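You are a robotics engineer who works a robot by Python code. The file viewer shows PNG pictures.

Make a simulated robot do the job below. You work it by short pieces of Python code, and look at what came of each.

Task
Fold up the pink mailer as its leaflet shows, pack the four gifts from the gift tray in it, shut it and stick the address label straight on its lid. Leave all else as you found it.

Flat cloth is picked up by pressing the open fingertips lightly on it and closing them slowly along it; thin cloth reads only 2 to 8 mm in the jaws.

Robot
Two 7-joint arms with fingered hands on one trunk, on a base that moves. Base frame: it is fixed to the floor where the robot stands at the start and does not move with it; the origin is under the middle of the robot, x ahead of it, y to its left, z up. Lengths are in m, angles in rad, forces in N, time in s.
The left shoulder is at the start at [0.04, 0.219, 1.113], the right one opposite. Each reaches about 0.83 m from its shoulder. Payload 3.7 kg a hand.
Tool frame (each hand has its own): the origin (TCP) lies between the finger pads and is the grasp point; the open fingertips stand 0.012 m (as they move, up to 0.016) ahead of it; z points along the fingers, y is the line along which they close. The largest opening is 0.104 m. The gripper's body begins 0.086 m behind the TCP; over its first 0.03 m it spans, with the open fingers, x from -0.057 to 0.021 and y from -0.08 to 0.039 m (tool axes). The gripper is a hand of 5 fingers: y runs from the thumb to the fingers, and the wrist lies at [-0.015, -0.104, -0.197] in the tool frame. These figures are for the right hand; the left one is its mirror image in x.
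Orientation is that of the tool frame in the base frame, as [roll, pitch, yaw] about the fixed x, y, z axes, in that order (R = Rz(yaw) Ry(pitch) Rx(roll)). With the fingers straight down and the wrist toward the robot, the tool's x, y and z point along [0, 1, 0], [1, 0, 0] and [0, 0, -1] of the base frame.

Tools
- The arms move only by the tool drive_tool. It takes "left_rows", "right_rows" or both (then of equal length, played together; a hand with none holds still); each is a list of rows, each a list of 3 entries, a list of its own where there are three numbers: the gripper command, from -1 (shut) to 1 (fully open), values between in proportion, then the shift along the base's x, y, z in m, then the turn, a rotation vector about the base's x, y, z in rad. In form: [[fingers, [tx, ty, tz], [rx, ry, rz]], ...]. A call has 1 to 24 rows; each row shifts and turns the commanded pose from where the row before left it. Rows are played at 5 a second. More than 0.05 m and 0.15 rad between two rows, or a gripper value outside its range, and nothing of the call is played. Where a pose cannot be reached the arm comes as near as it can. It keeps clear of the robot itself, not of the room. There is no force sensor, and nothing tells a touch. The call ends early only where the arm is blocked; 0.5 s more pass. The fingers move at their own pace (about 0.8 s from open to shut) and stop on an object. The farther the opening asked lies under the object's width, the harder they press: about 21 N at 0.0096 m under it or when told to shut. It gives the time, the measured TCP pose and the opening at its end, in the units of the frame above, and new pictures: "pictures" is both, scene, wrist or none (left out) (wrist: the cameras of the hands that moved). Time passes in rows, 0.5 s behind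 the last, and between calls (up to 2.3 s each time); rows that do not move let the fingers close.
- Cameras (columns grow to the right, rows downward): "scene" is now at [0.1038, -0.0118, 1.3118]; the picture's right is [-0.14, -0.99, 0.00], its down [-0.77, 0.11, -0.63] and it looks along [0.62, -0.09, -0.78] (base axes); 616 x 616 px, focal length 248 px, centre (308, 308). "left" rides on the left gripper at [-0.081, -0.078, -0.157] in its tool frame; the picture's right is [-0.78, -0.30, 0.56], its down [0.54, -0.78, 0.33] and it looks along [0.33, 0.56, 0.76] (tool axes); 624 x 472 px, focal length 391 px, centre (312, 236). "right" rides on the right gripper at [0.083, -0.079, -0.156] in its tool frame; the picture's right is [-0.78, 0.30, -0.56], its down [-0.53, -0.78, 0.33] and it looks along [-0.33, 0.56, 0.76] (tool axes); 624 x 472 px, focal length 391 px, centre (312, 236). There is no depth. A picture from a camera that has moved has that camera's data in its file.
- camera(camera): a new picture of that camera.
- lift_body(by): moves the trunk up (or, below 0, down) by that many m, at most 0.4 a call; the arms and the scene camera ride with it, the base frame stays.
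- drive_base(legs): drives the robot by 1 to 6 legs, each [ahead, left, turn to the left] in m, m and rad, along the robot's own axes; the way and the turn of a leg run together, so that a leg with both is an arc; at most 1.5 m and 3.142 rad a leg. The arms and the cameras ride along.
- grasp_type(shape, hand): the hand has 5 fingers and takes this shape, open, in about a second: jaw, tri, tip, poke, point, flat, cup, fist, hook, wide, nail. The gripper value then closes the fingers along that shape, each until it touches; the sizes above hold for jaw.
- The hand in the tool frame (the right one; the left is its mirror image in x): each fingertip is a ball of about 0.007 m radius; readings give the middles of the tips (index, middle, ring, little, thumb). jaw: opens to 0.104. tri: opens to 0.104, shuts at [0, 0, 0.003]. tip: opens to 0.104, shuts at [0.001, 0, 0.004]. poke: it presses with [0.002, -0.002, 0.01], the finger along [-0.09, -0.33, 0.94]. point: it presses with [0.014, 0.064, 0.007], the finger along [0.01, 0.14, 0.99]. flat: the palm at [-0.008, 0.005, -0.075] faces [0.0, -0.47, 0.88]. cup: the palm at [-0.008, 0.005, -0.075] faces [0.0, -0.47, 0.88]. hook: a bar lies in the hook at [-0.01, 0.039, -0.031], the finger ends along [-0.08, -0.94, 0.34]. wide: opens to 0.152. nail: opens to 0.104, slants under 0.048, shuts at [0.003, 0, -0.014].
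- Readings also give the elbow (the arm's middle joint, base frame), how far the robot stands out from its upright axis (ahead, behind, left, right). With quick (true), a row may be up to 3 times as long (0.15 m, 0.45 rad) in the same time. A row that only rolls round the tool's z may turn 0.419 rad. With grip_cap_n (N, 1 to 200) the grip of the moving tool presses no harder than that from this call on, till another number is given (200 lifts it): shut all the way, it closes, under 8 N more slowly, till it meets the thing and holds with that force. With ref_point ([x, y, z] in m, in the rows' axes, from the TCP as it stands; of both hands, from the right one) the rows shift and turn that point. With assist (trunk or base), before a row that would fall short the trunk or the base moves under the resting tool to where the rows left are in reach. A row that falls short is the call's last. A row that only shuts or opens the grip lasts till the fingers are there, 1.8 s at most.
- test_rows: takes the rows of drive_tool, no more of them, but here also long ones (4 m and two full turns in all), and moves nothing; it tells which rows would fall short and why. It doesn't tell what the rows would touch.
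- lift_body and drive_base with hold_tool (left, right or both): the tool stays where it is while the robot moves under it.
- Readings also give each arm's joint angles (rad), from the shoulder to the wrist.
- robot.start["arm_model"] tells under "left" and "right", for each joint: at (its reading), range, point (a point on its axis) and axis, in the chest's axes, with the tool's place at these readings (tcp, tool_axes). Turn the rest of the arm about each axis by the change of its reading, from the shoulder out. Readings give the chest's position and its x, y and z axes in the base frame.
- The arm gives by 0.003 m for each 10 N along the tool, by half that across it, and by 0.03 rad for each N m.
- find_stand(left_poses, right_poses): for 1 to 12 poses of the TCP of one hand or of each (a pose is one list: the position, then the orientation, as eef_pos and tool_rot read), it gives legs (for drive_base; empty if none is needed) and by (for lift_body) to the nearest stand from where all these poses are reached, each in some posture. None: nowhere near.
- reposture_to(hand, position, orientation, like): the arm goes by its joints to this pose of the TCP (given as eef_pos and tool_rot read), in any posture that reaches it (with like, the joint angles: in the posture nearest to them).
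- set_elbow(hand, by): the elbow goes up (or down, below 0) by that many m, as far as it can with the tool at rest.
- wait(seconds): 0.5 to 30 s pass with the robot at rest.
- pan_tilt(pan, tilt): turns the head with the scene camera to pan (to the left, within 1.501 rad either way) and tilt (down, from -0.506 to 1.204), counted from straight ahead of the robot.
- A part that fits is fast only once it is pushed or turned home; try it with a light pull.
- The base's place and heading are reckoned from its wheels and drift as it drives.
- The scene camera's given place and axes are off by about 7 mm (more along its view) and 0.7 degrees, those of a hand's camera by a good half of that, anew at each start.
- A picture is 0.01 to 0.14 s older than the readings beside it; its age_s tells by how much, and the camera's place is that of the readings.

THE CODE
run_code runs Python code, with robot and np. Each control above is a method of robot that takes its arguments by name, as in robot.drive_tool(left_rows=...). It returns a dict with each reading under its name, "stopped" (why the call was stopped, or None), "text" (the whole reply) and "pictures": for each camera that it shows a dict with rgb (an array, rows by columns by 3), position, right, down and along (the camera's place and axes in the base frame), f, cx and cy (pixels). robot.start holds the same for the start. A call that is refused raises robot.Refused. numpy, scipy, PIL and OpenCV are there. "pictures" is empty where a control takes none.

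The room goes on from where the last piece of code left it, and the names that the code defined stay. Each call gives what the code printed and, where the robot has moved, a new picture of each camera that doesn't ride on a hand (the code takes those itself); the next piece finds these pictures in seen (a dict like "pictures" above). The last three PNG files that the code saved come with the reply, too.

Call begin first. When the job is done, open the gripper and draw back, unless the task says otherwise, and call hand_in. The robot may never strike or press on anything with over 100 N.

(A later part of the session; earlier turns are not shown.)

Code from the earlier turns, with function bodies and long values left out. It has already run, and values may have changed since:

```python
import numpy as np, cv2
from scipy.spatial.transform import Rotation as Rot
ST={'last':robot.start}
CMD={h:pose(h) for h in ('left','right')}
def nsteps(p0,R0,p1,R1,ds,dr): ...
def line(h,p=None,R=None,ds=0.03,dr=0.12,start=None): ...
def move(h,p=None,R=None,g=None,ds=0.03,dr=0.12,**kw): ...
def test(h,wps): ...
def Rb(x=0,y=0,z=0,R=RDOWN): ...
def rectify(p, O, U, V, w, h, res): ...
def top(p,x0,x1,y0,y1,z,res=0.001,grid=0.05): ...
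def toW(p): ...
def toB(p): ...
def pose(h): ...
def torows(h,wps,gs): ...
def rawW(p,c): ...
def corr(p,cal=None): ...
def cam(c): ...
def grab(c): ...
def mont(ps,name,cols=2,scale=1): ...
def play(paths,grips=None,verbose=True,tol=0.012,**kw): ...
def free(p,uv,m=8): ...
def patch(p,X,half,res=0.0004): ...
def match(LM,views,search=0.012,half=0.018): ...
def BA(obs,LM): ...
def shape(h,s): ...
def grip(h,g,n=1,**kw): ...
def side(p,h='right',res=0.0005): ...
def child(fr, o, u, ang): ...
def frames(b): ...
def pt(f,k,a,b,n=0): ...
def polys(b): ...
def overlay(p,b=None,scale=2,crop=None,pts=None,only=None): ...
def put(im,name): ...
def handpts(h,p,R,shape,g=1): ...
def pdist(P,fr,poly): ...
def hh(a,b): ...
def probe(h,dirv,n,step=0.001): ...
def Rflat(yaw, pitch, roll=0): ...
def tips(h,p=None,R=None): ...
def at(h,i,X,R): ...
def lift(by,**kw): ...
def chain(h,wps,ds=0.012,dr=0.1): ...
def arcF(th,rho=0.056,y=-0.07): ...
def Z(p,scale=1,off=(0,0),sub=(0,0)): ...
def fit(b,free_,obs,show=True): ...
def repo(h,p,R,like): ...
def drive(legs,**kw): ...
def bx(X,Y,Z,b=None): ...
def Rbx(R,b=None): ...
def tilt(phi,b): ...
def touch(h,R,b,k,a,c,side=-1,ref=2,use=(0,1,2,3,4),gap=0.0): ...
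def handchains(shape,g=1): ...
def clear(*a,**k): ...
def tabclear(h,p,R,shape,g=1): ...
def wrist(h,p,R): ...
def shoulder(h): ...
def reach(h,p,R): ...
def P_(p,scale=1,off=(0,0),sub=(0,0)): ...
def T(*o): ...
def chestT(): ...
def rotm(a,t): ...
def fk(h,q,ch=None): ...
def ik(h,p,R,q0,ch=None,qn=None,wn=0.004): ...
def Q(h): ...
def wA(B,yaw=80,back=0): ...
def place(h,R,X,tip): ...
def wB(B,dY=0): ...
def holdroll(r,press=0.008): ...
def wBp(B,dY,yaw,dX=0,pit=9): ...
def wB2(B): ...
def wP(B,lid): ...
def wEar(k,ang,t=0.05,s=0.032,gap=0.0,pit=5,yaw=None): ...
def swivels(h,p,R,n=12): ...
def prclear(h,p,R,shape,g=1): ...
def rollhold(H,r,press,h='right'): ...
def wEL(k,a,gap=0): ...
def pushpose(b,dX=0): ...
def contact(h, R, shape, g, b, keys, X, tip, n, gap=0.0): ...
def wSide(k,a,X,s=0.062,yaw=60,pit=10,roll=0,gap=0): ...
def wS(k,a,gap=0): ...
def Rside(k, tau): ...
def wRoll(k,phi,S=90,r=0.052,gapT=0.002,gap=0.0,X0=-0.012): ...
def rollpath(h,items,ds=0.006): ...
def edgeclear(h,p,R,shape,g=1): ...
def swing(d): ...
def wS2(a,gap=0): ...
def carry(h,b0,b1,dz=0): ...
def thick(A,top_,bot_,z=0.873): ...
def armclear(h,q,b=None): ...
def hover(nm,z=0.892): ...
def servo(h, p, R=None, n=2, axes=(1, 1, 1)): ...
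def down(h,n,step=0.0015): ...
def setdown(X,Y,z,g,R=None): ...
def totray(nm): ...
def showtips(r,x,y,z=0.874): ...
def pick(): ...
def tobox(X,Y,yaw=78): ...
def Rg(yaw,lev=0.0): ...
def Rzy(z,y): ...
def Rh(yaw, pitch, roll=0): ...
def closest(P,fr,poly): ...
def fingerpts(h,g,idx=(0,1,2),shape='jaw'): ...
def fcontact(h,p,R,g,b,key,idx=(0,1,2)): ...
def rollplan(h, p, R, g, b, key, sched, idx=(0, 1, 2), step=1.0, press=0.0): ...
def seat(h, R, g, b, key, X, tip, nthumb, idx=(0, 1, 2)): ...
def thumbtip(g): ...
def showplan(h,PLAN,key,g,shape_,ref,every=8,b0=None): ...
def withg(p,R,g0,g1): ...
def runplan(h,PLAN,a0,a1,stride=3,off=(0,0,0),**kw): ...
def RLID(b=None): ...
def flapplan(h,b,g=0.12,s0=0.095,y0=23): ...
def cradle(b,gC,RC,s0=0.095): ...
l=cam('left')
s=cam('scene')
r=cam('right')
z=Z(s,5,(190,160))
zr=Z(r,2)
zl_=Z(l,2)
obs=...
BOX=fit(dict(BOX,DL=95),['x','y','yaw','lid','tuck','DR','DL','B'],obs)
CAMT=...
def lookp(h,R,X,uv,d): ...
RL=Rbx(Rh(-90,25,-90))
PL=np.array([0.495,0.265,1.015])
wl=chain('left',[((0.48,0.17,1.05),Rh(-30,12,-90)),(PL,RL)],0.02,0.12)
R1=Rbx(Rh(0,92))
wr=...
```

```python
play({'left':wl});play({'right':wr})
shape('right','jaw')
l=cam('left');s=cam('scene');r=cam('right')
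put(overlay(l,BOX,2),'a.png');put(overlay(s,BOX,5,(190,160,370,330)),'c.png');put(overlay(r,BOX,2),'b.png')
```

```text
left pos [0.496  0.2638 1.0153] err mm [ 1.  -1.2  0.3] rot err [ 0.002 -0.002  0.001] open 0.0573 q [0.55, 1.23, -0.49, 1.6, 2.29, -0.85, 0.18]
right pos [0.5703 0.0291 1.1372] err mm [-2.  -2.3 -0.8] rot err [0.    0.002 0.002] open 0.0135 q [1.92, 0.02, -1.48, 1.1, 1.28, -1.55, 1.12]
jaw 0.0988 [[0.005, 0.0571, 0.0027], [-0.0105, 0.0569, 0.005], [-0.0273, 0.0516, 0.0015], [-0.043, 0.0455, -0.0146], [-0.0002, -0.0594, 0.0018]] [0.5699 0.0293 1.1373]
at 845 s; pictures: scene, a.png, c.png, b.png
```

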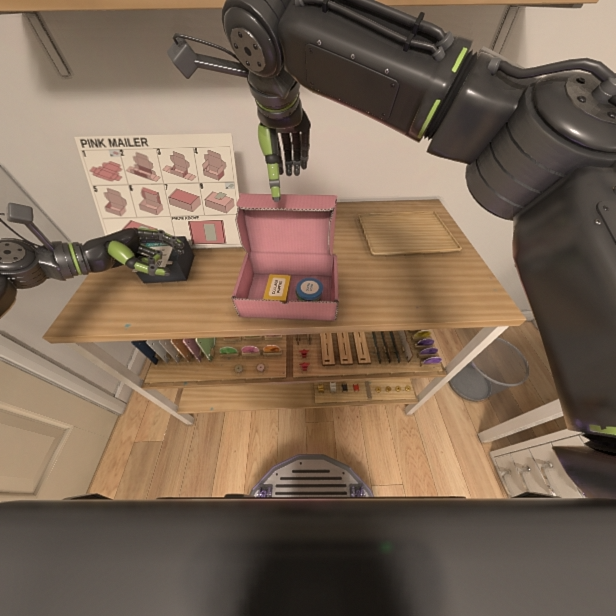

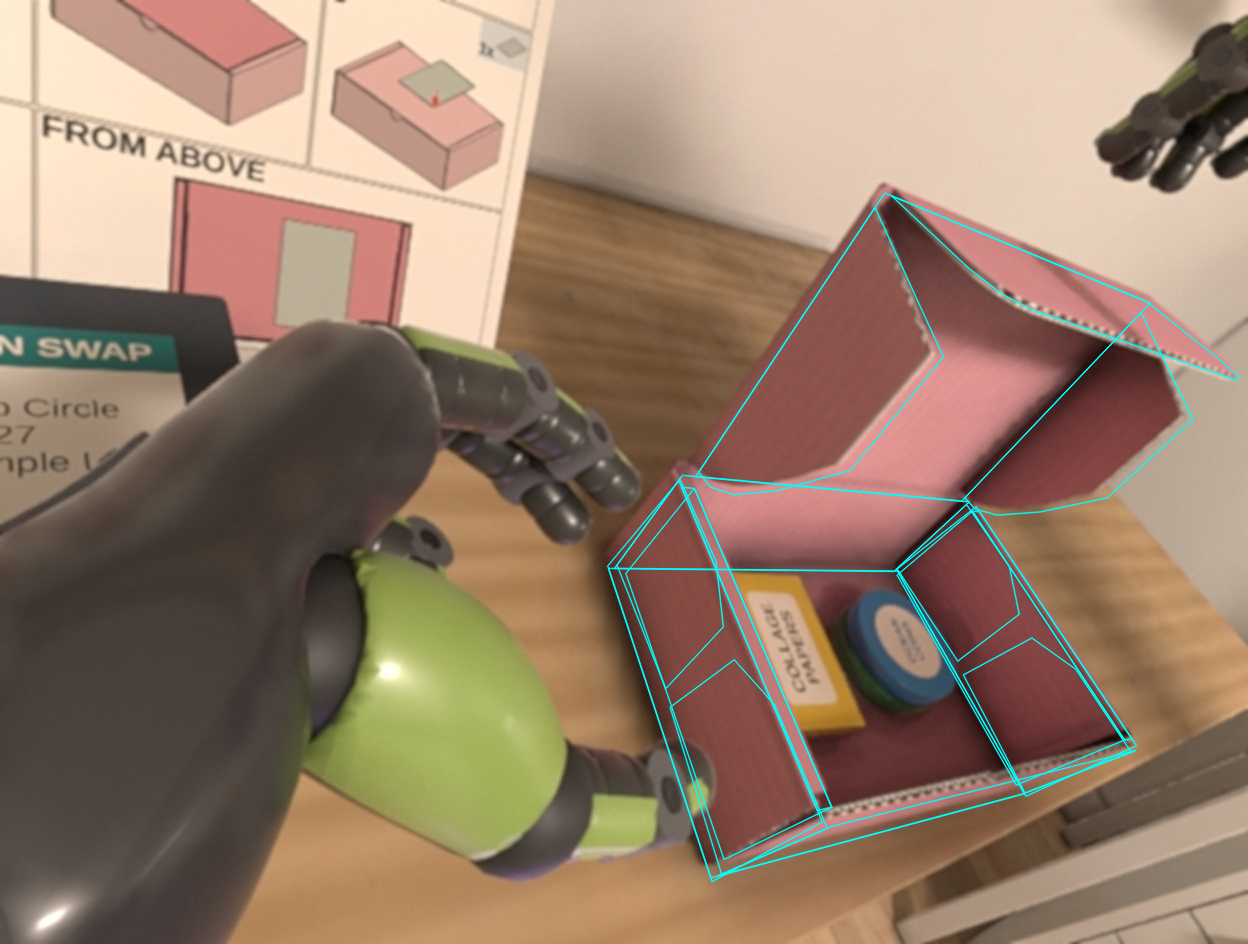

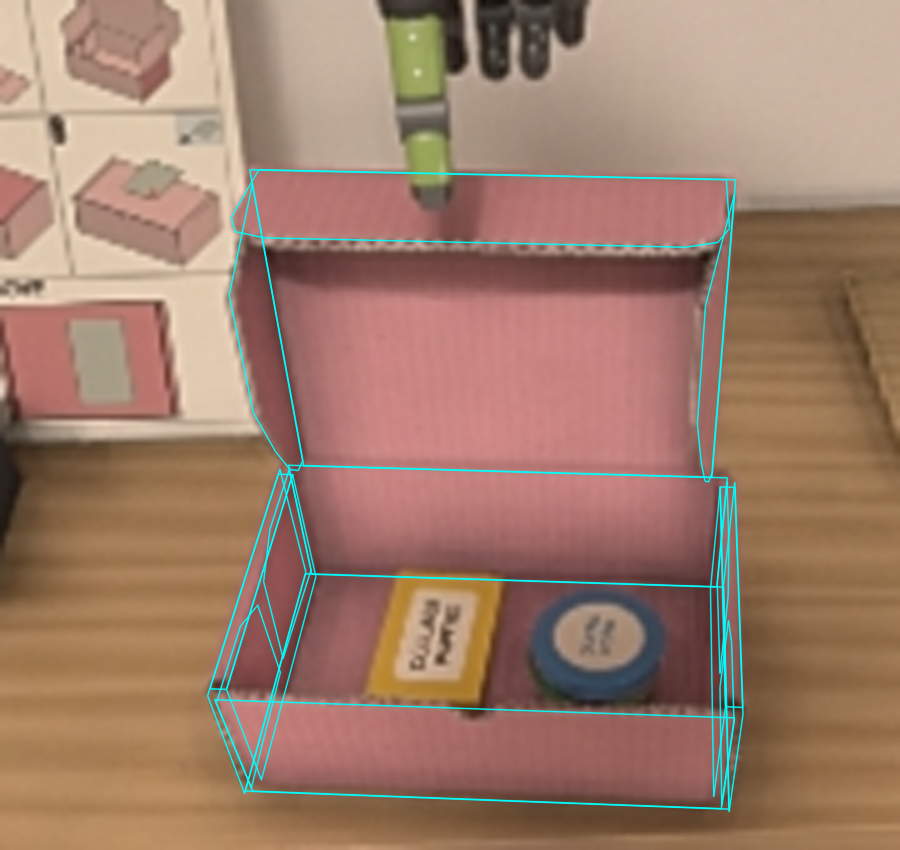

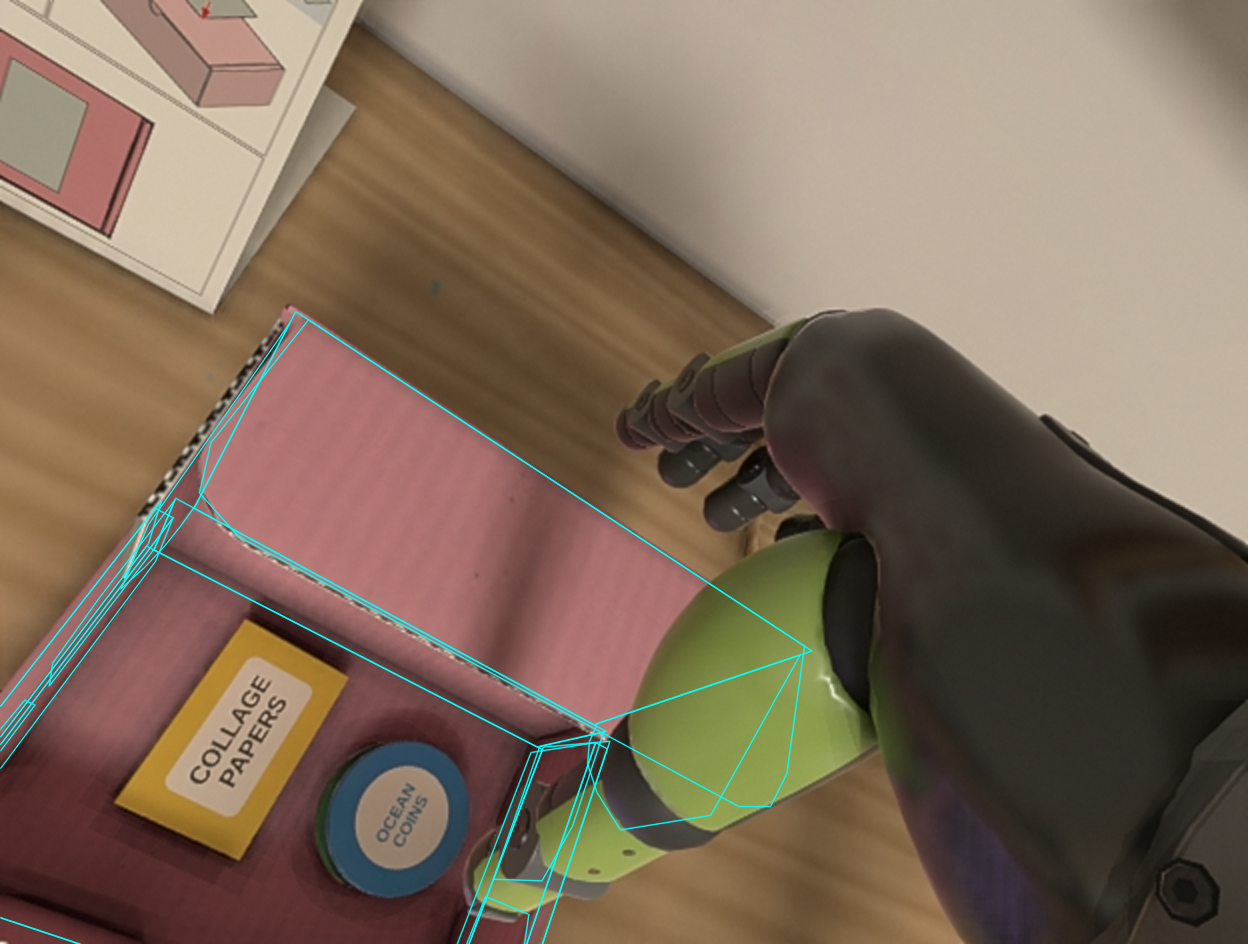

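```python
z=Z(s,5,(190,160));zr=Z(r,2);zl_=Z(l,2)
obs=[z('F',.073,-.114,215,694),z('F',.073,.114,735,712),z('F',0,-.114,249,786),z('F',0,.114,727,800),z('lid',.148,.106,248,169),z('lid',.148,-.106,732,180),
zl_('base',.076,.1177,608,553),zl_('base',-.076,.1177,712,872),zl_('F',.073,-.114,822,815),zl_('F',.073,.114,1128,742),zl_('lid',.148,.106,885,188),zl_('DL',.064,-.12,935,352),zl_('DL',.064,-.066,844,462),zl_('DR',.064,.12,1187,414),zl_('DR',.064,.066,1105,493),zl_('base',.076,-.108,897,566),zl_('tuck',.0665,-.084,1233,374),zl_('lid',0,.106,697,468),zl_('lid',0,-.106,965,497),zr('lid',.148,.106,291,308),zr('DL',.064,-.12,146,518),zr('tuck',.0665,.084,228,535)]
BOX=fit(BOX,['x','y','yaw','lid','tuck','DR','DL','B','F'],obs)
put(overlay(l,BOX,2),'a.png')
g=0.7;f=frames(BOX);R1=Rbx(Rh(0,92))
p1,_=place('right',R1,pt(f,'lid',0.124,-0.002,-0.02),(-0.003,0.052,0.004))
for i in range(30):
    gap,C,n,c,L=fcontact('right',p1,R1,g,BOX,'lid');p1=p1+f['lid'][3]*gap
print(p1,c,L,clear('right',p1,R1,'jaw',g,BOX,0.03))
PLID=rollplan('right',p1,R1,g,BOX,'lid',[(30,Rbx(Rh(0,85))),(68,Rbx(Rh(0,72))),(80,Rbx(Rh(0,65))),(95,Rbx(Rh(0,65)))])
showplan('right',PLID,'lid',g,'jaw',f['lid'][0],10)
```

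```text
{'x': 0.5248, 'y': 0.0261, 'yaw': -2.7, 'lid': -3.0, 'tuck': 92.1, 'DR': 101.8, 'DL': 90.7, 'B': 86.1, 'F': 88.3} res [0.4 0.6 0.8 1.5 0.3 0.7 5.5 2.1 2.1 0.7 1.7 1.5 2.4 1.3 1.8 5.8 1.9 3.
 3.4 2.2 0.7 5.4]
[0.58396495 0.02429874 1.06290254] [0.148 0.008] [ 0.007     0.049352 -0.02328 ] {'lid': 0.3, 'tuck': 0.8}
7 [0.56  0.025 1.063] a [0.148 0.008] L [ 0.007  0.049 -0.022] cone 84 {'lid': 0.2, 'tuck': 1.0} [ 1.8   0.1  -1.55  1.33  1.17 -1.48  1.29] 0.0
16 [0.537 0.026 1.058] a [0.121 0.007] L [0.006 0.051 0.004] cone 89 {'lid': -0.0, 'tuck': 2.7} [ 1.81  0.13 -1.57  1.47  1.13 -1.5   1.4 ] 0.0
26 [0.517 0.027 1.051] a [0.121 0.007] L [0.006 0.051 0.004] cone 89 {'lid': -0.0, 'tuck': 6.4} [ 1.8   0.15 -1.58  1.59  1.09 -1.53  1.49] 0.0
36 [0.499 0.028 1.04 ] a [0.12  0.007] L [0.006 0.051 0.004] cone 89 {'lid': 0.0, 'tuck': 9.8} [ 1.8   0.16 -1.61  1.7   1.02 -1.56  1.6 ] 0.0
46 [0.482 0.029 1.025] a [0.119 0.007] L [0.006 0.051 0.004] cone 89 {'lid': 0.0, 'tuck': 12.9} [ 1.78  0.16 -1.64  1.81  0.94 -1.59  1.71] 0.0
56 [0.468 0.03  1.007] a [0.118 0.007] L [0.006 0.051 0.004] cone 89 {'lid': -0.0} [ 1.76  0.14 -1.69  1.89  0.86 -1.63  1.82] 0.0
66 [0.457 0.03  0.987] a [0.117 0.007] L [0.006 0.051 0.004] cone 89 {'lid': 0.0} [ 1.73  0.12 -1.75  1.95  0.76 -1.68  1.91] 0.0
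76 [0.449 0.031 0.964] a [0.117 0.007] L [0.006 0.051 0.004] cone 89 {'lid': 0.0} [ 1.69  0.08 -1.84  2.    0.62 -1.73  2.02] 0.0
86 [0.444 0.031 0.943] a [ 0.116 -0.01 ] L [-0.011  0.051  0.004] cone 89 {'lid': 0.0} [ 1.65  0.05 -1.91  2.    0.54 -1.76  2.08] 0.0
95 [0.443 0.031 0.925] a [ 0.115 -0.01 ] L [-0.011  0.051  0.004] cone 89 {'lid': 0.0} [ 1.62  0.04 -1.94  1.99  0.51 -1.76  2.1 ] 0.0
at 845 s; pictures: a.png
```

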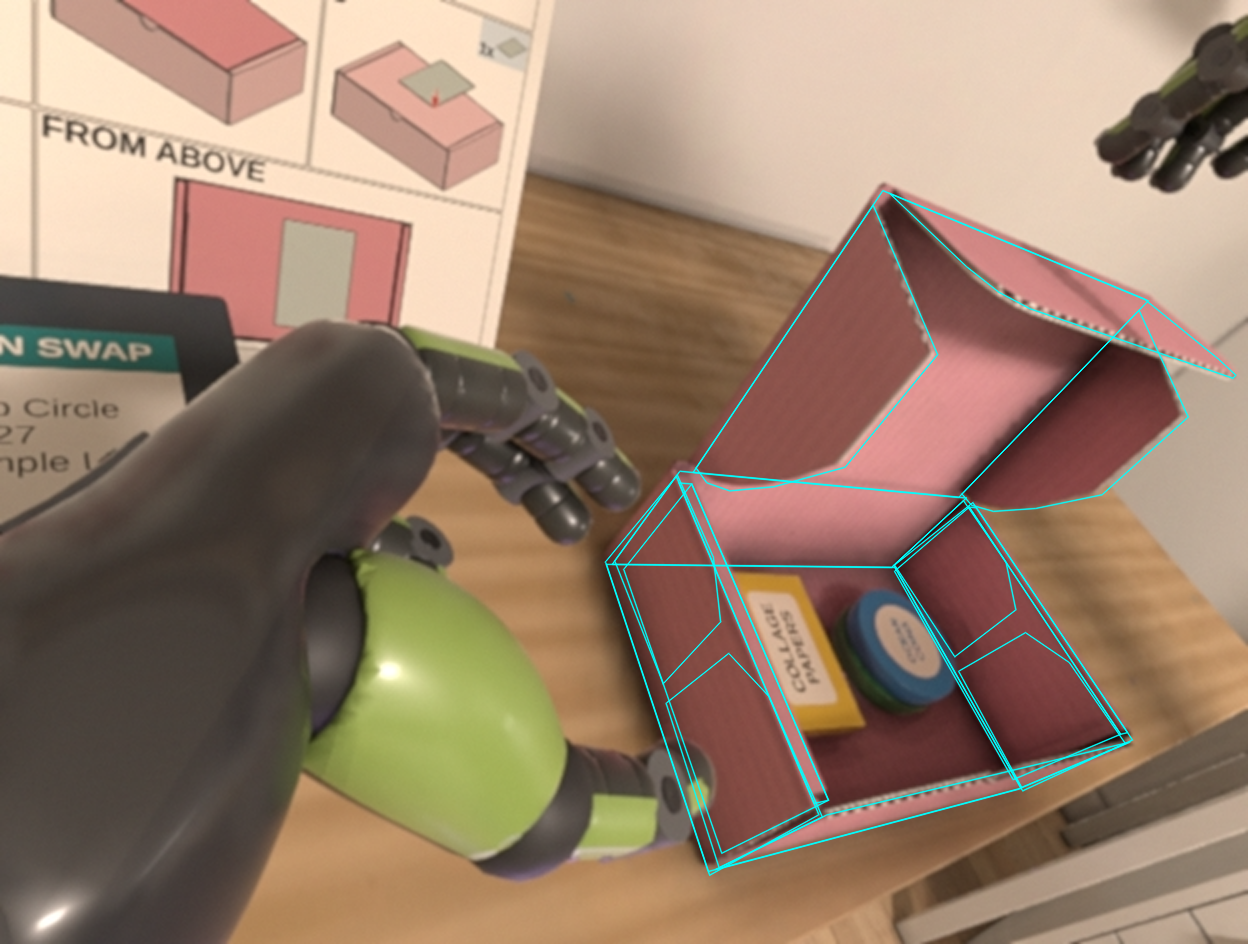

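```python
def lidwp(a0,a1,stride=3,bias=0.0015):
    E=[e for e in PLID if a0<e['a']<=a1+1e-6];E=E[::-1][::stride][::-1];out=[]
    for e in E:
        U=frames(dict(BOX,lid=e['a']))['lid'][1];out.append((e['p']-U*bias*np.clip((e['a']-4)/10,0,1),e['R']))
    return out
w=chain('right',[(p1+[0.006,0,0.06],R1),(p1+[0.005,0,0],R1),(p1,R1)],0.012,0.1)
t=test('right',w[::2]+lidwp(-3,92,6))
assert 'every row' in t['text']
play({'right':w},{'right':0.7})
play({'right':lidwp(-3,22)});l1=cam('left')
play({'right':lidwp(22,45)});l2=cam('left');s=cam('scene')
cr=(280,70,624,460)
mont([overlay(l1,dict(BOX,lid=22),2,cr),overlay(l2,dict(BOX,lid=45),2,cr)],'a.png',2);put(overlay(s,dict(BOX,lid=45),5,(200,180,380,340)),'c.png')
```

```text
every row is in reach
right fingertips at the last pose, as now bent (base frame): [[0.599, -0.229, 0.951], [0.601, -0.246, 0.948], [0.595, -0.263, 0.949], [0.585, -0.279, 0.961], [0.494, -0.243, 0.902]]
right pos [0.5827 0.0242 1.0609] err mm [-1.3 -0.1 -2. ] rot err [ 0.     0.002 -0.001] open 0.085 q [1.8, 0.06, -1.56, 1.19, 1.21, -1.45, 1.19]
right pos [0.5271 0.0248 1.0528] err mm [-0.5 -2.2 -1. ] rot err [-0.001  0.     0.003] open 0.0869 q [1.82, 0.15, -1.59, 1.55, 1.12, -1.51, 1.46]
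right pos [0.4837 0.0281 1.0246] err mm [-0.8 -0.8 -0.6] rot err [-0.002 -0.001  0.004] open 0.0879 q [1.8, 0.16, -1.66, 1.81, 0.96, -1.58, 1.72]
at 851 s; pictures: scene, a.png, c.png
```

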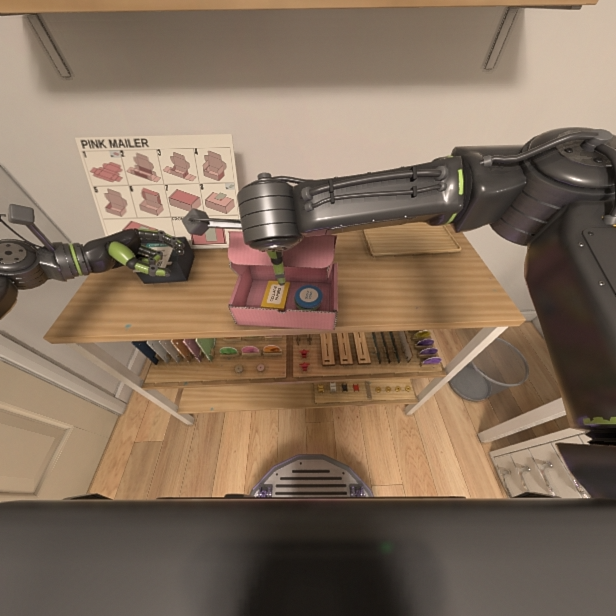

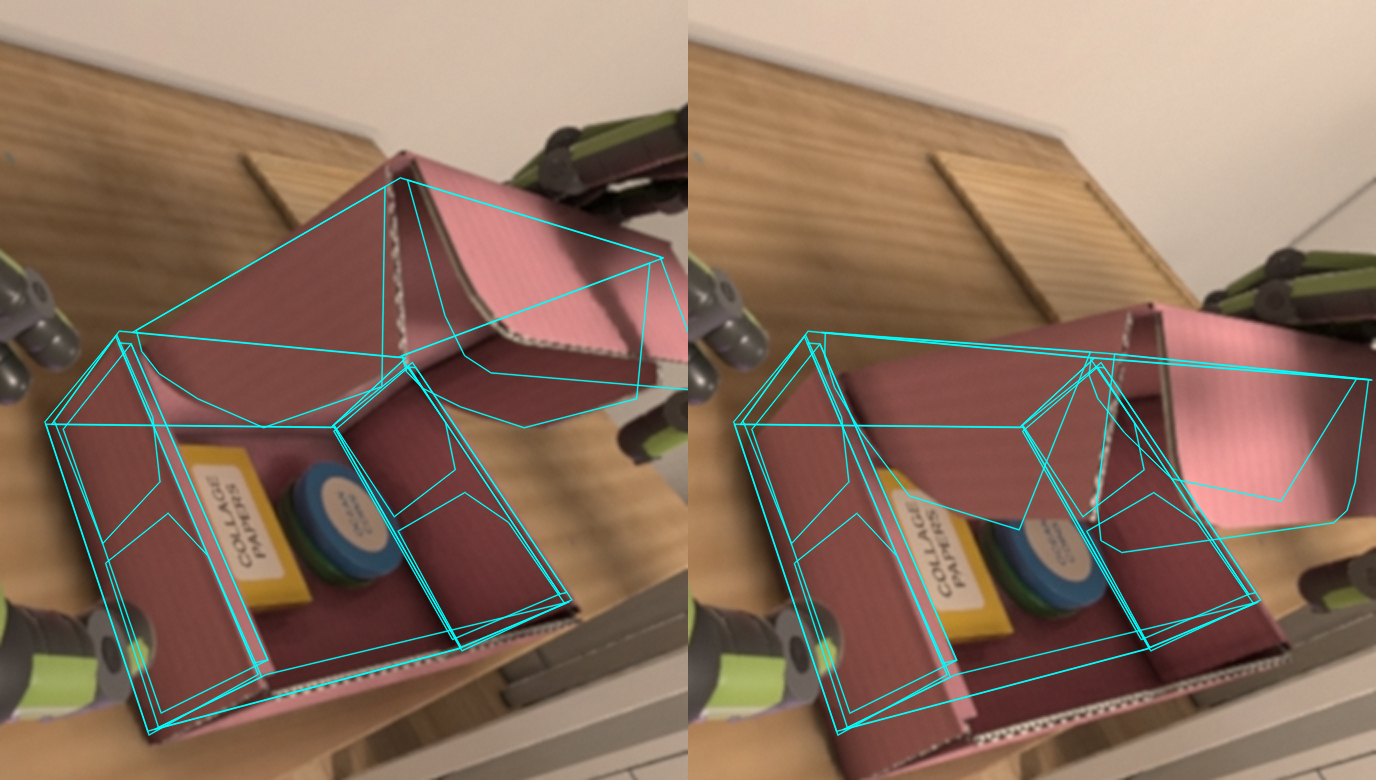

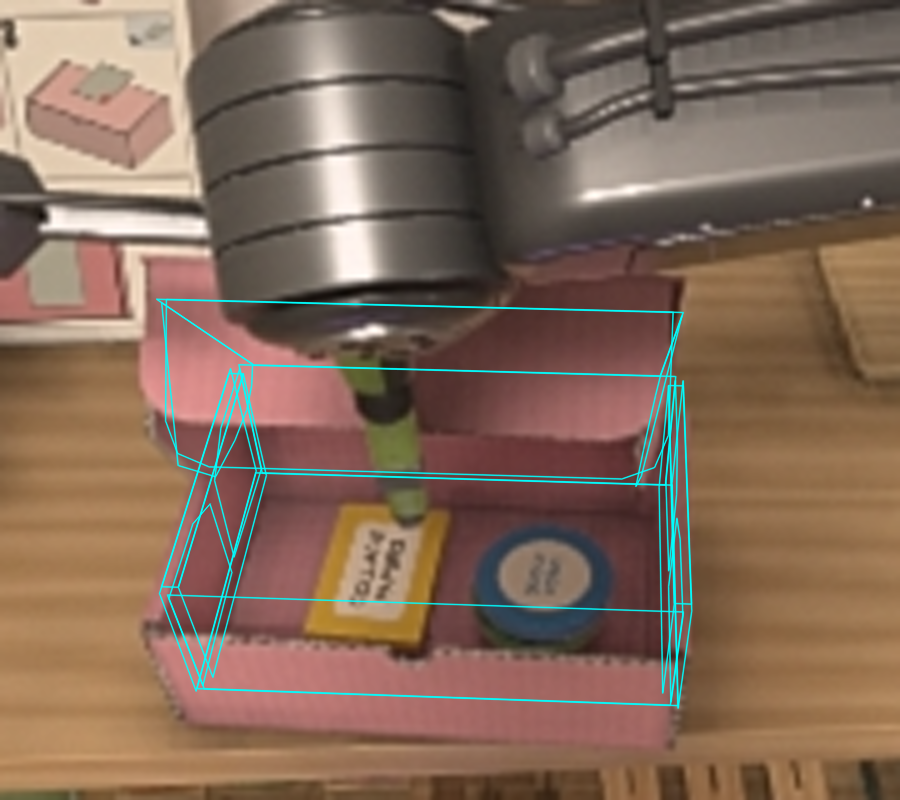

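```python
z=Z(s,5,(200,180));zl_=Z(l2,2,(280,70),(688,0))
obs=[z('F',.073,-.114,150,630),z('F',.073,.114,682,661),z('F',0,-.114,183,722),z('F',0,.114,672,748),z('lid',.148,.106,146,260),z('lid',.148,-.106,684,282),
zl_('F',.073,-.114,968,740),zl_('F',.073,.114,1288,655),zl_('lid',.148,.106,1148,305),zl_('DL',.064,-.12,1092,522),zl_('lid',0,.106,842,372),zl_('tuck',.0665,.084,1225,527)]
BOX=fit(dict(BOX,lid=28,x=0.5,B=88),['x','y','yaw','lid','tuck','B','F'],obs)
put(overlay(l2,BOX,2,pts=tips('right')),'a.png')
print(fcontact('right',*pose('right'),0.7,BOX,'lid'))
for yaw,pitch,roll in ((-45,25,-90),(-55,30,-60),(-50,30,-45),(-40,30,-30)):
    R=Rbx(Rh(yaw,pitch,roll));f=frames(BOX)
    P,_=contact('left',R,'tri',-1,BOX,['F'],pt(f,'F',0.03,-0.012,-0.009),(0,0,0.004),-f['F'][3])
    Pp,rr=handpts('left',P+[0.04,0,0],R,'tri',-1);m=Pp[:,0]>0.41
    b2=dict(BOX,x=BOX['x']+0.04,lid=55);e=[e for e in PLID if e['a']<=55][-1]
    print(yaw,pitch,roll,np.round(P,3),reach('left',P,R),np.round(ik('left',P,R,Q('left'))[0],2),'table',round((Pp[m,2]-rr[m]).min()-0.861,3),clear('left',P,R,'tri',-1,BOX,0.03),hh(('left',P+[0.04,0,0],R,'tri',-1),('right',e['p']+[0.015,0,0],e['R'],'jaw',0.7)))
```

```text
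{'x': 0.5021, 'y': 0.0284, 'yaw': -4.3, 'lid': 27.3, 'tuck': 88.0, 'B': 90.5, 'F': 87.3} res [0.4 1.2 1.1 1.7 1.7 1.6 3.2 0.7 0.7 1.  1.5 0.3]
(np.float64(-0.0034481539219987064), array([0.53170052, 0.03219938, 1.02801519]), array([ 0.88248656, -0.0655981 ,  0.46574065]), array([0.10293161, 0.00599925]), array([0.006  , 0.05105, 0.004  ]))
-45 25 -90 [0.41  0.05  0.894] 0.274 [ 0.2   0.69 -0.97  2.35  2.64  1.16 -0.72] table 0.0 {'base': 17.0, 'F': 0.1} 62.7
-55 30 -60 [0.399 0.051 0.894] 0.293 [ 0.23  0.94 -1.01  2.27  2.4   0.65 -0.82] table 0.013 {'base': 23.6, 'F': 0.0, 'FL': 21.2, 'SL': 24.0, 'IL': 21.8} 66.2
-50 30 -45 [0.396 0.051 0.894] 0.304 [ 0.1   0.9  -0.9   2.23  2.15  0.54 -0.86] table 0.02 {'base': 25.8, 'F': 0.0, 'FL': 23.7, 'SL': 27.0, 'IL': 23.8} 61.4
-40 30 -30 [0.401 0.05  0.894] 0.311 [ 0.    0.8  -0.81  2.2   1.97  0.52 -1.01] table 0.019 {'base': 25.1, 'F': 0.0, 'FL': 28.2, 'IL': 27.3} 55.0
at 851 s; pictures: a.png
```

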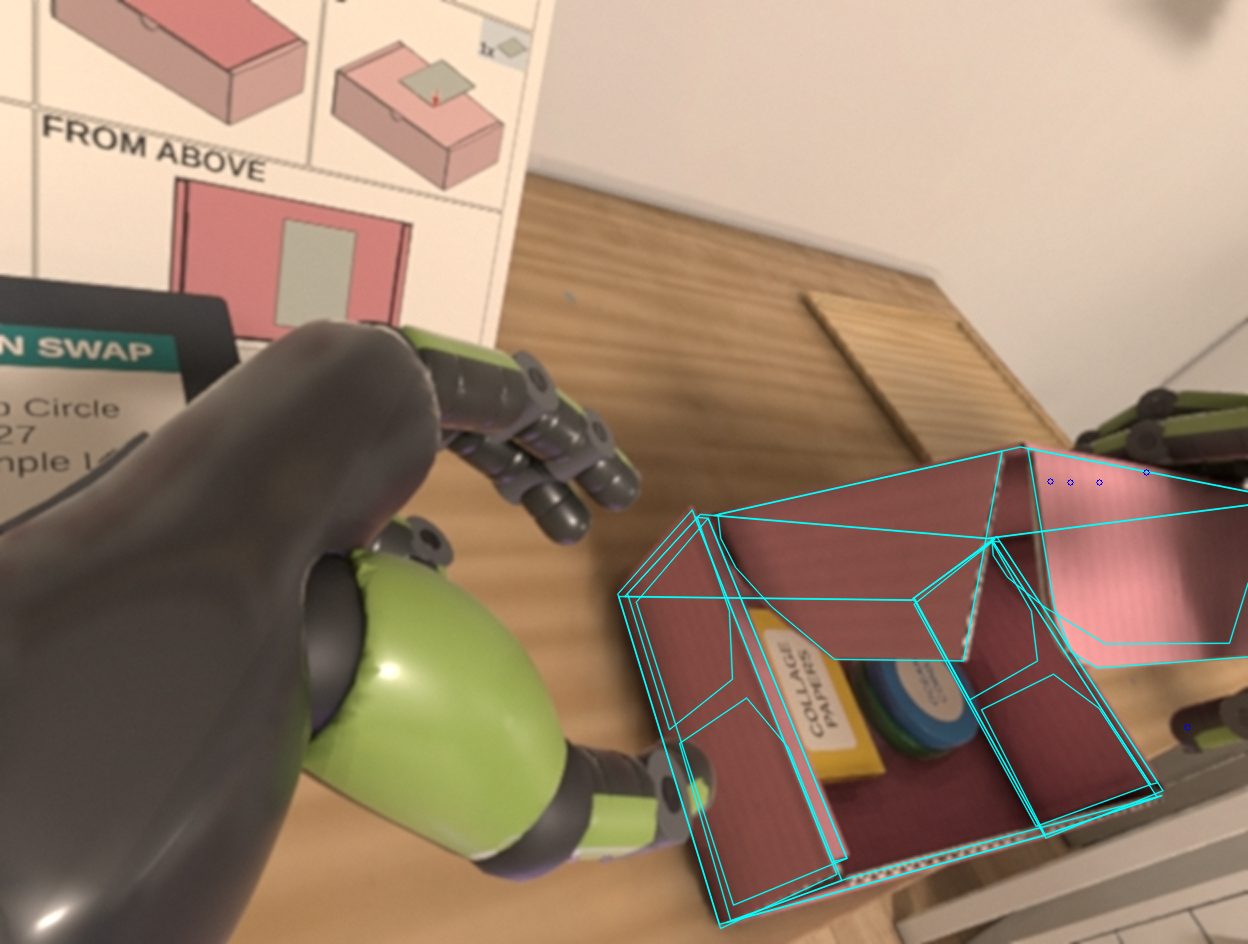

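```python
RB=Rbx(Rh(-60,30,-60));f=frames(BOX)
PB,_=contact('left',RB,'tri',-1,BOX,['F'],pt(f,'F',0.036,-0.004,-0.009),(0,0,0.004),-f['F'][3])
wl=chain('left',[((0.385,0.22,0.97),Rh(-95,28,-75)),((0.375,0.11,0.915),Rh(-85,30,-65)),(PB-[0.012,0,0],RB)],0.018,0.1)
print([reach('left',*x) for x in wl],[clear('left',p,R,'tri',-0.5,BOX,0.015) for p,R in wl[::2]])
print(min(hh(('left',p,R,'tri',-0.5),('right',)+CMD['right']+('jaw',0.7)) for p,R in wl))
t=test('left',wl)
if 'every row' in t['text']:
    play({'left':wl},{'left':-1});l=cam('left');s=cam('scene');print(ST['last']['left_fingertips'])
    put(overlay(l,BOX,2),'a.png');put(overlay(s,BOX,5,(200,200,380,360)),'c.png')
```

```text
[0.446, 0.435, 0.425, 0.415, 0.406, 0.396, 0.387, 0.379, 0.368, 0.358, 0.349, 0.342, 0.335, 0.329, 0.325, 0.31, 0.298, 0.289, 0.285] [{}, {}, {}, {}, {}, {}, {'F': 9.2, 'FL': 10.7, 'SL': 11.1, 'ML': 14.7}, {'F': 3.8, 'FL': 7.2, 'SL': 6.1, 'ML': 11.4, 'IL': 11.2}, {'F': 4.9, 'FL': 13.7}, {'F': 7.4}]
79.7
every row is in reach
left fingertips at the last pose, as now bent (base frame): [[0.514, -0.234, 0.92], [0.518, -0.223, 0.907], [0.456, -0.181, 0.905], [0.454, -0.168, 0.899], [0.453, -0.247, 0.882]]
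left pos [0.3803 0.0412 0.898 ] err mm [ 0.1 -2.3 -1.5] rot err [ 0.     0.    -0.002] open 0.0 q [0.36, 1.03, -1.18, 2.32, 2.35, 0.64, -0.71]
[[-0.0098, 0.0015, 0.0044], [0.0101, -0.0017, 0.0007], [0.0256, -0.0052, -0.0654], [0.0375, -0.0056, -0.071], [-0.0011, -0.001, 0.001]]
at 856 s; pictures: scene, a.png, c.png
```

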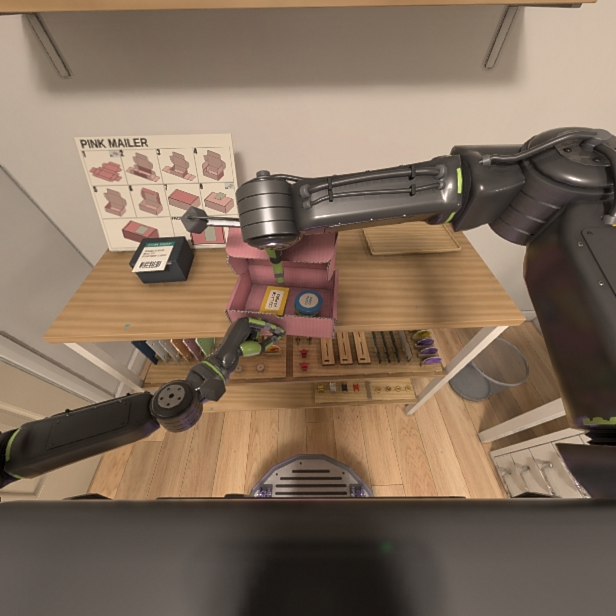

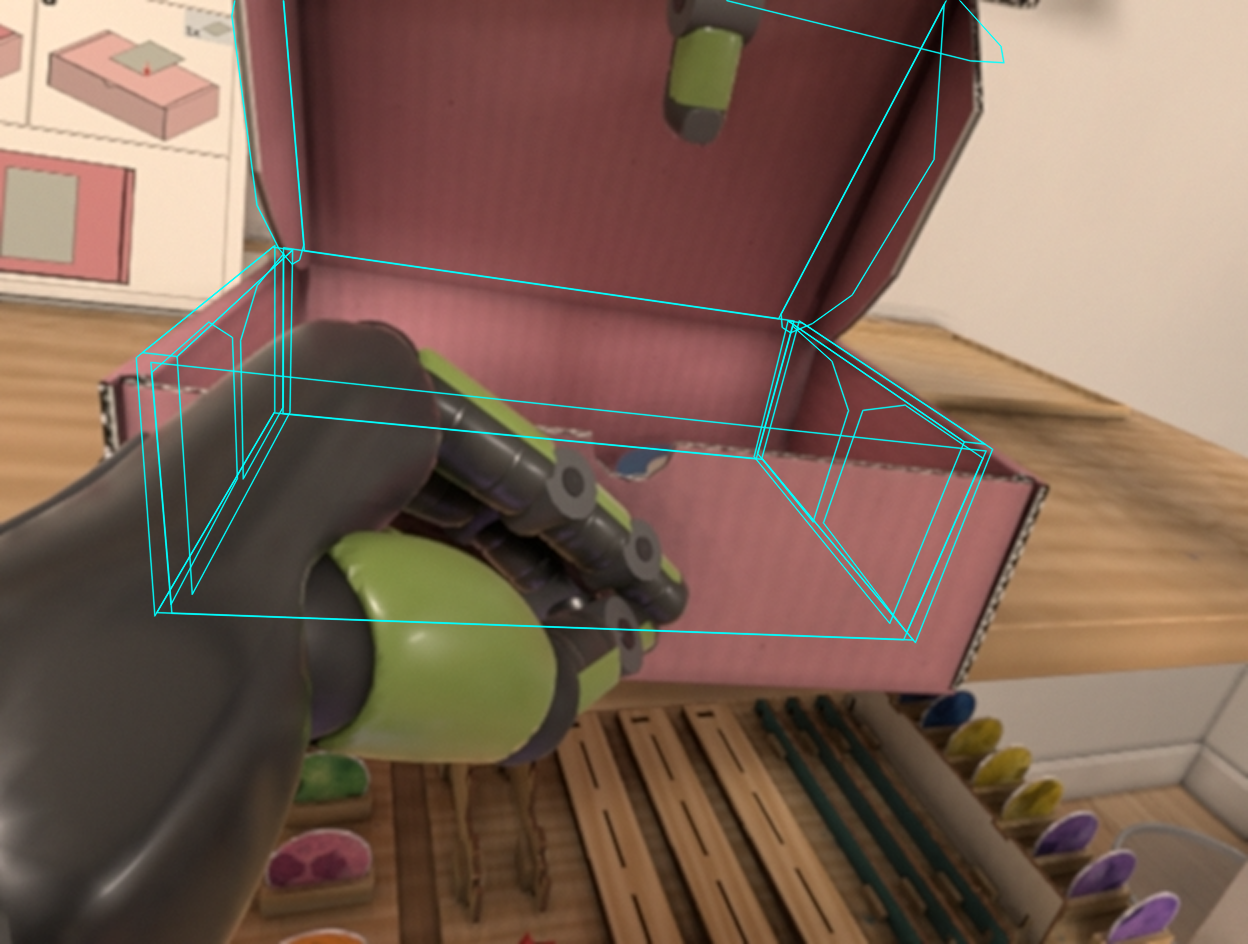

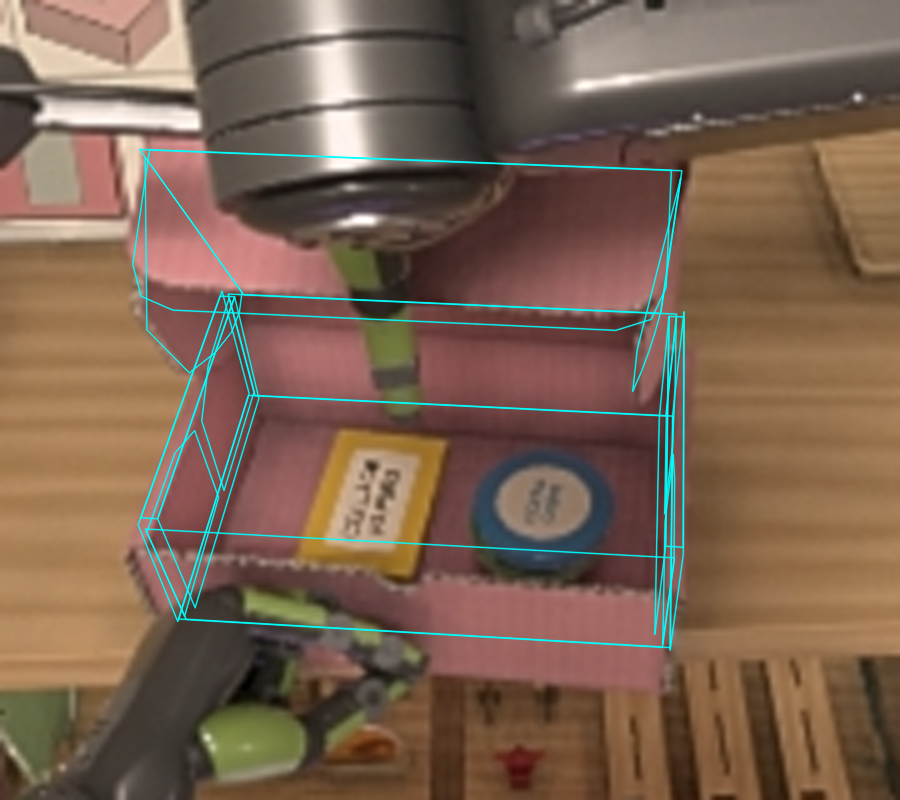

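```python
z=Z(s,5,(200,200));zl_=Z(l,2)
obs=[z('F',.073,-.114,133,553),z('F',.073,.114,678,590),z('F',0,.114,664,690),z('lid',.148,.106,141,143),z('lid',.148,-.106,690,162),
zl_('F',.073,-.114,122,379),zl_('F',.073,.114,1033,480),zl_('F',0,.114,950,690),zl_('DR',.064,.12,978,108),zl_('DR',.064,.066,897,274)]
BOX=fit(dict(BOX,lid=18,x=0.485,B=90.5,F=89),['x','y','yaw','lid','DR'],obs)
print(fcontact('right',*pose('right'),0.7,BOX,'lid'),clear('left',*pose('left'),'tri',-1,BOX,0.03))
# left pushes 55 mm; the right hand keeps rolling contact while the lid goes to 40 degrees
b0=dict(BOX);dX=bx(1,0,0)-bx(0,0,0);D=0.055
PP=rollplan('right',*CMD['right'],0.7,b0,'lid',[(40,CMD['right'][1])])
d0=CMD['right'][0]-PP[0]['p'];print(d0,len(PP))
n=14;idx=np.linspace(0,len(PP)-1,n+1).round().astype(int)[1:]
wr=[(PP[i]['p']+d0*0.7+dX*D*(k+1)/n,PP[i]['R']) for k,i in enumerate(idx)]
wl=[(CMD['left'][0]+dX*D*(k+1)/n,CMD['left'][1]) for k in range(n)]
Pp,rr=handpts('left',*wl[-1],'tri',-1);m=Pp[:,0]>0.405;print('table',(Pp[m,2]-rr[m]).min()-0.861,np.round(wr[-1][0]-CMD['right'][0],3),hh(('left',)+wl[-1]+('tri',-1),('right',)+wr[-1]+('jaw',0.7)))
play({'left':wl,'right':wr});l=cam('left');s=cam('scene')
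b=dict(BOX,x=BOX['x']+D*dX[0],y=BOX['y']+D*dX[1],lid=40)
put(overlay(l,b,2),'a.png');put(overlay(s,b,5,(200,190,380,350)),'c.png')
```

```text
{'x': 0.4807, 'y': 0.0278, 'yaw': -6.3, 'lid': 19.2, 'DR': 101.5} res [0.5 2.7 1.1 3.  0.3 1.6 1.8 4.2 0.8 1.3]
(np.float64(-0.0033125344755545807), array([0.50875711, 0.03476086, 1.07620442]), array([ 0.81700112, -0.09090329,  0.56942582]), array([0.148     , 0.00998481]), array([ 0.007     ,  0.03885106, -0.04965957])) {'base': 24.7, 'F': -6.1, 'FL': 24.2, 'SL': 26.5, 'IL': 23.6}
[ 7.18750933e-04 -7.99715242e-05 -5.77310078e-04] 21
table 0.018765336335763716 [ 0.022 -0.003 -0.017] 60.0
left pos [0.4342 0.0361 0.8987] err mm [-0.7 -1.4 -0.8] rot err [ 0.    -0.002  0.002] open 0.0 q [0.51, 0.95, -1.18, 2.18, 2.49, 0.58, -0.75]
right pos [0.5049 0.0249 1.008 ] err mm [-2.  -1.5  0.2] rot err [-0.001 -0.004  0.003] open 0.0871 q [1.78, 0.16, -1.7, 1.74, 0.94, -1.51, 1.69]
at 859 s; pictures: scene, a.png, c.png
```

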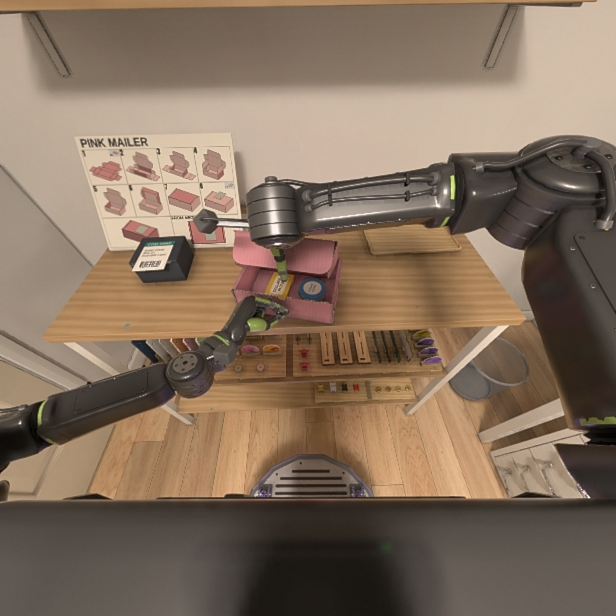

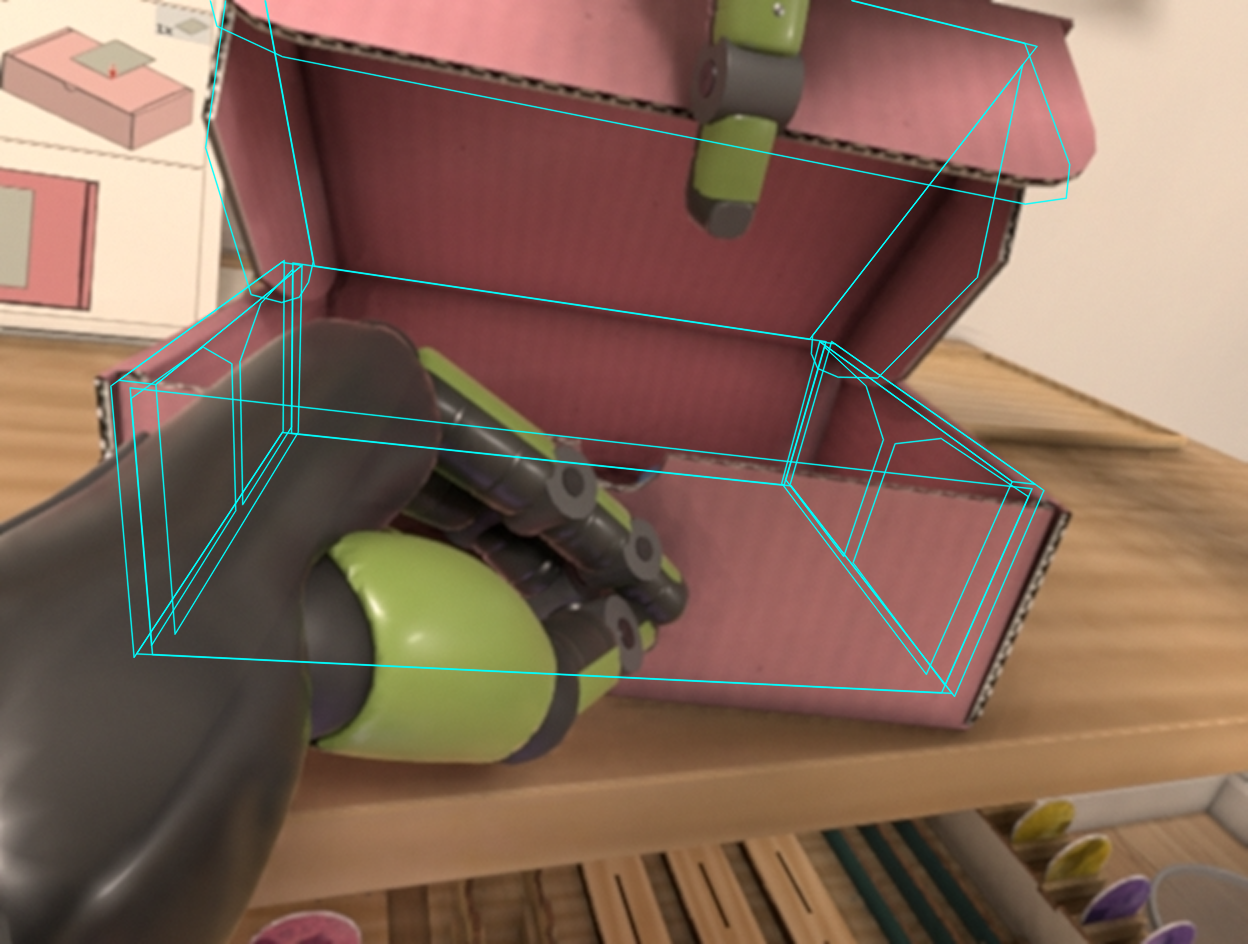

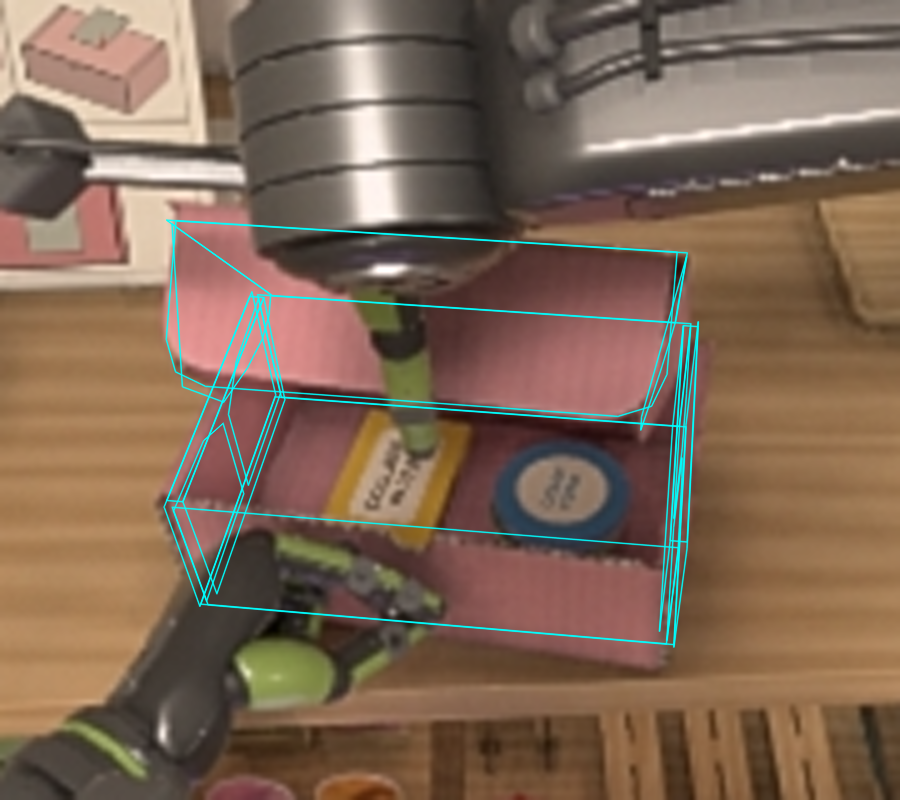

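```python
z=Z(s,5,(200,190));zl_=Z(l,2)
obs=[z('F',.073,-.114,165,500),z('F',.073,.114,674,566),z('F',0,.114,660,666),z('lid',.148,.106,170,204),z('lid',.148,-.106,692,245),
zl_('F',.073,-.114,114,377),zl_('F',.073,.114,1055,510),zl_('F',0,.114,964,725),zl_('DR',.064,.066,1005,262),zl_('lid',.148,-.106,1068,23),zl_('DL',.064,-.066,208,115),zl_('tuck',.0665,-.084,1045,183),zl_('lid',0,-.106,848,365),zl_('lid',0,.106,330,275)]
BOX=fit(dict(b,lid=35,yaw=-10),['x','y','yaw','lid','DR','DL','tuck'],obs)
put(overlay(l,BOX,2),'a.png')
def inbox(X,b=None): b=b or BOX;return Rot.from_euler('z',-b['yaw'],degrees=True).apply(np.array(X)-bx(0,0,0,b))
print(fcontact('right',*pose('right'),0.7,BOX,'lid'));print(fcontact('left',*pose('left'),-1,BOX,'F',(0,1)))
print(np.round(inbox(tips('right')),3),np.round(inbox(tips('left')),3))
```

```text
{'x': 0.5272, 'y': 0.02, 'yaw': -10.0, 'lid': 36.5, 'DR': 68.2, 'DL': 78.4, 'tuck': 91.9} res [ 1.5  1.6  0.5  1.   1.5  5.5  2.1  2.2 60.3  0.9 74.8  1.5  9.4  3.4]
(np.float64(-0.001174494093908825), array([0.55150795, 0.02951988, 1.00972228]), array([ 0.78652137, -0.13848949,  0.60183452]), array([0.09080829, 0.01361388]), array([0.006  , 0.05105, 0.004  ]))
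(np.float64(-0.005162014300226844), array([0.45636865, 0.07352398, 0.9214206 ]), array([-0.98469958,  0.17338441, -0.01745241]), array([ 0.05846441, -0.04045311]), array([ 0.011,  0.032, -0.034]))
[[ 0.026  0.013  0.149]
 [ 0.029 -0.003  0.15 ]
 [ 0.031 -0.02   0.154]
 [ 0.03  -0.036  0.171]
 [-0.072 -0.006  0.133]] [[-0.092 -0.009  0.041]
 [-0.095  0.005  0.026]
 [-0.128  0.061  0.048]
 [-0.129  0.072  0.041]
 [-0.095 -0.002  0.036]]
at 859 s; pictures: a.png
```

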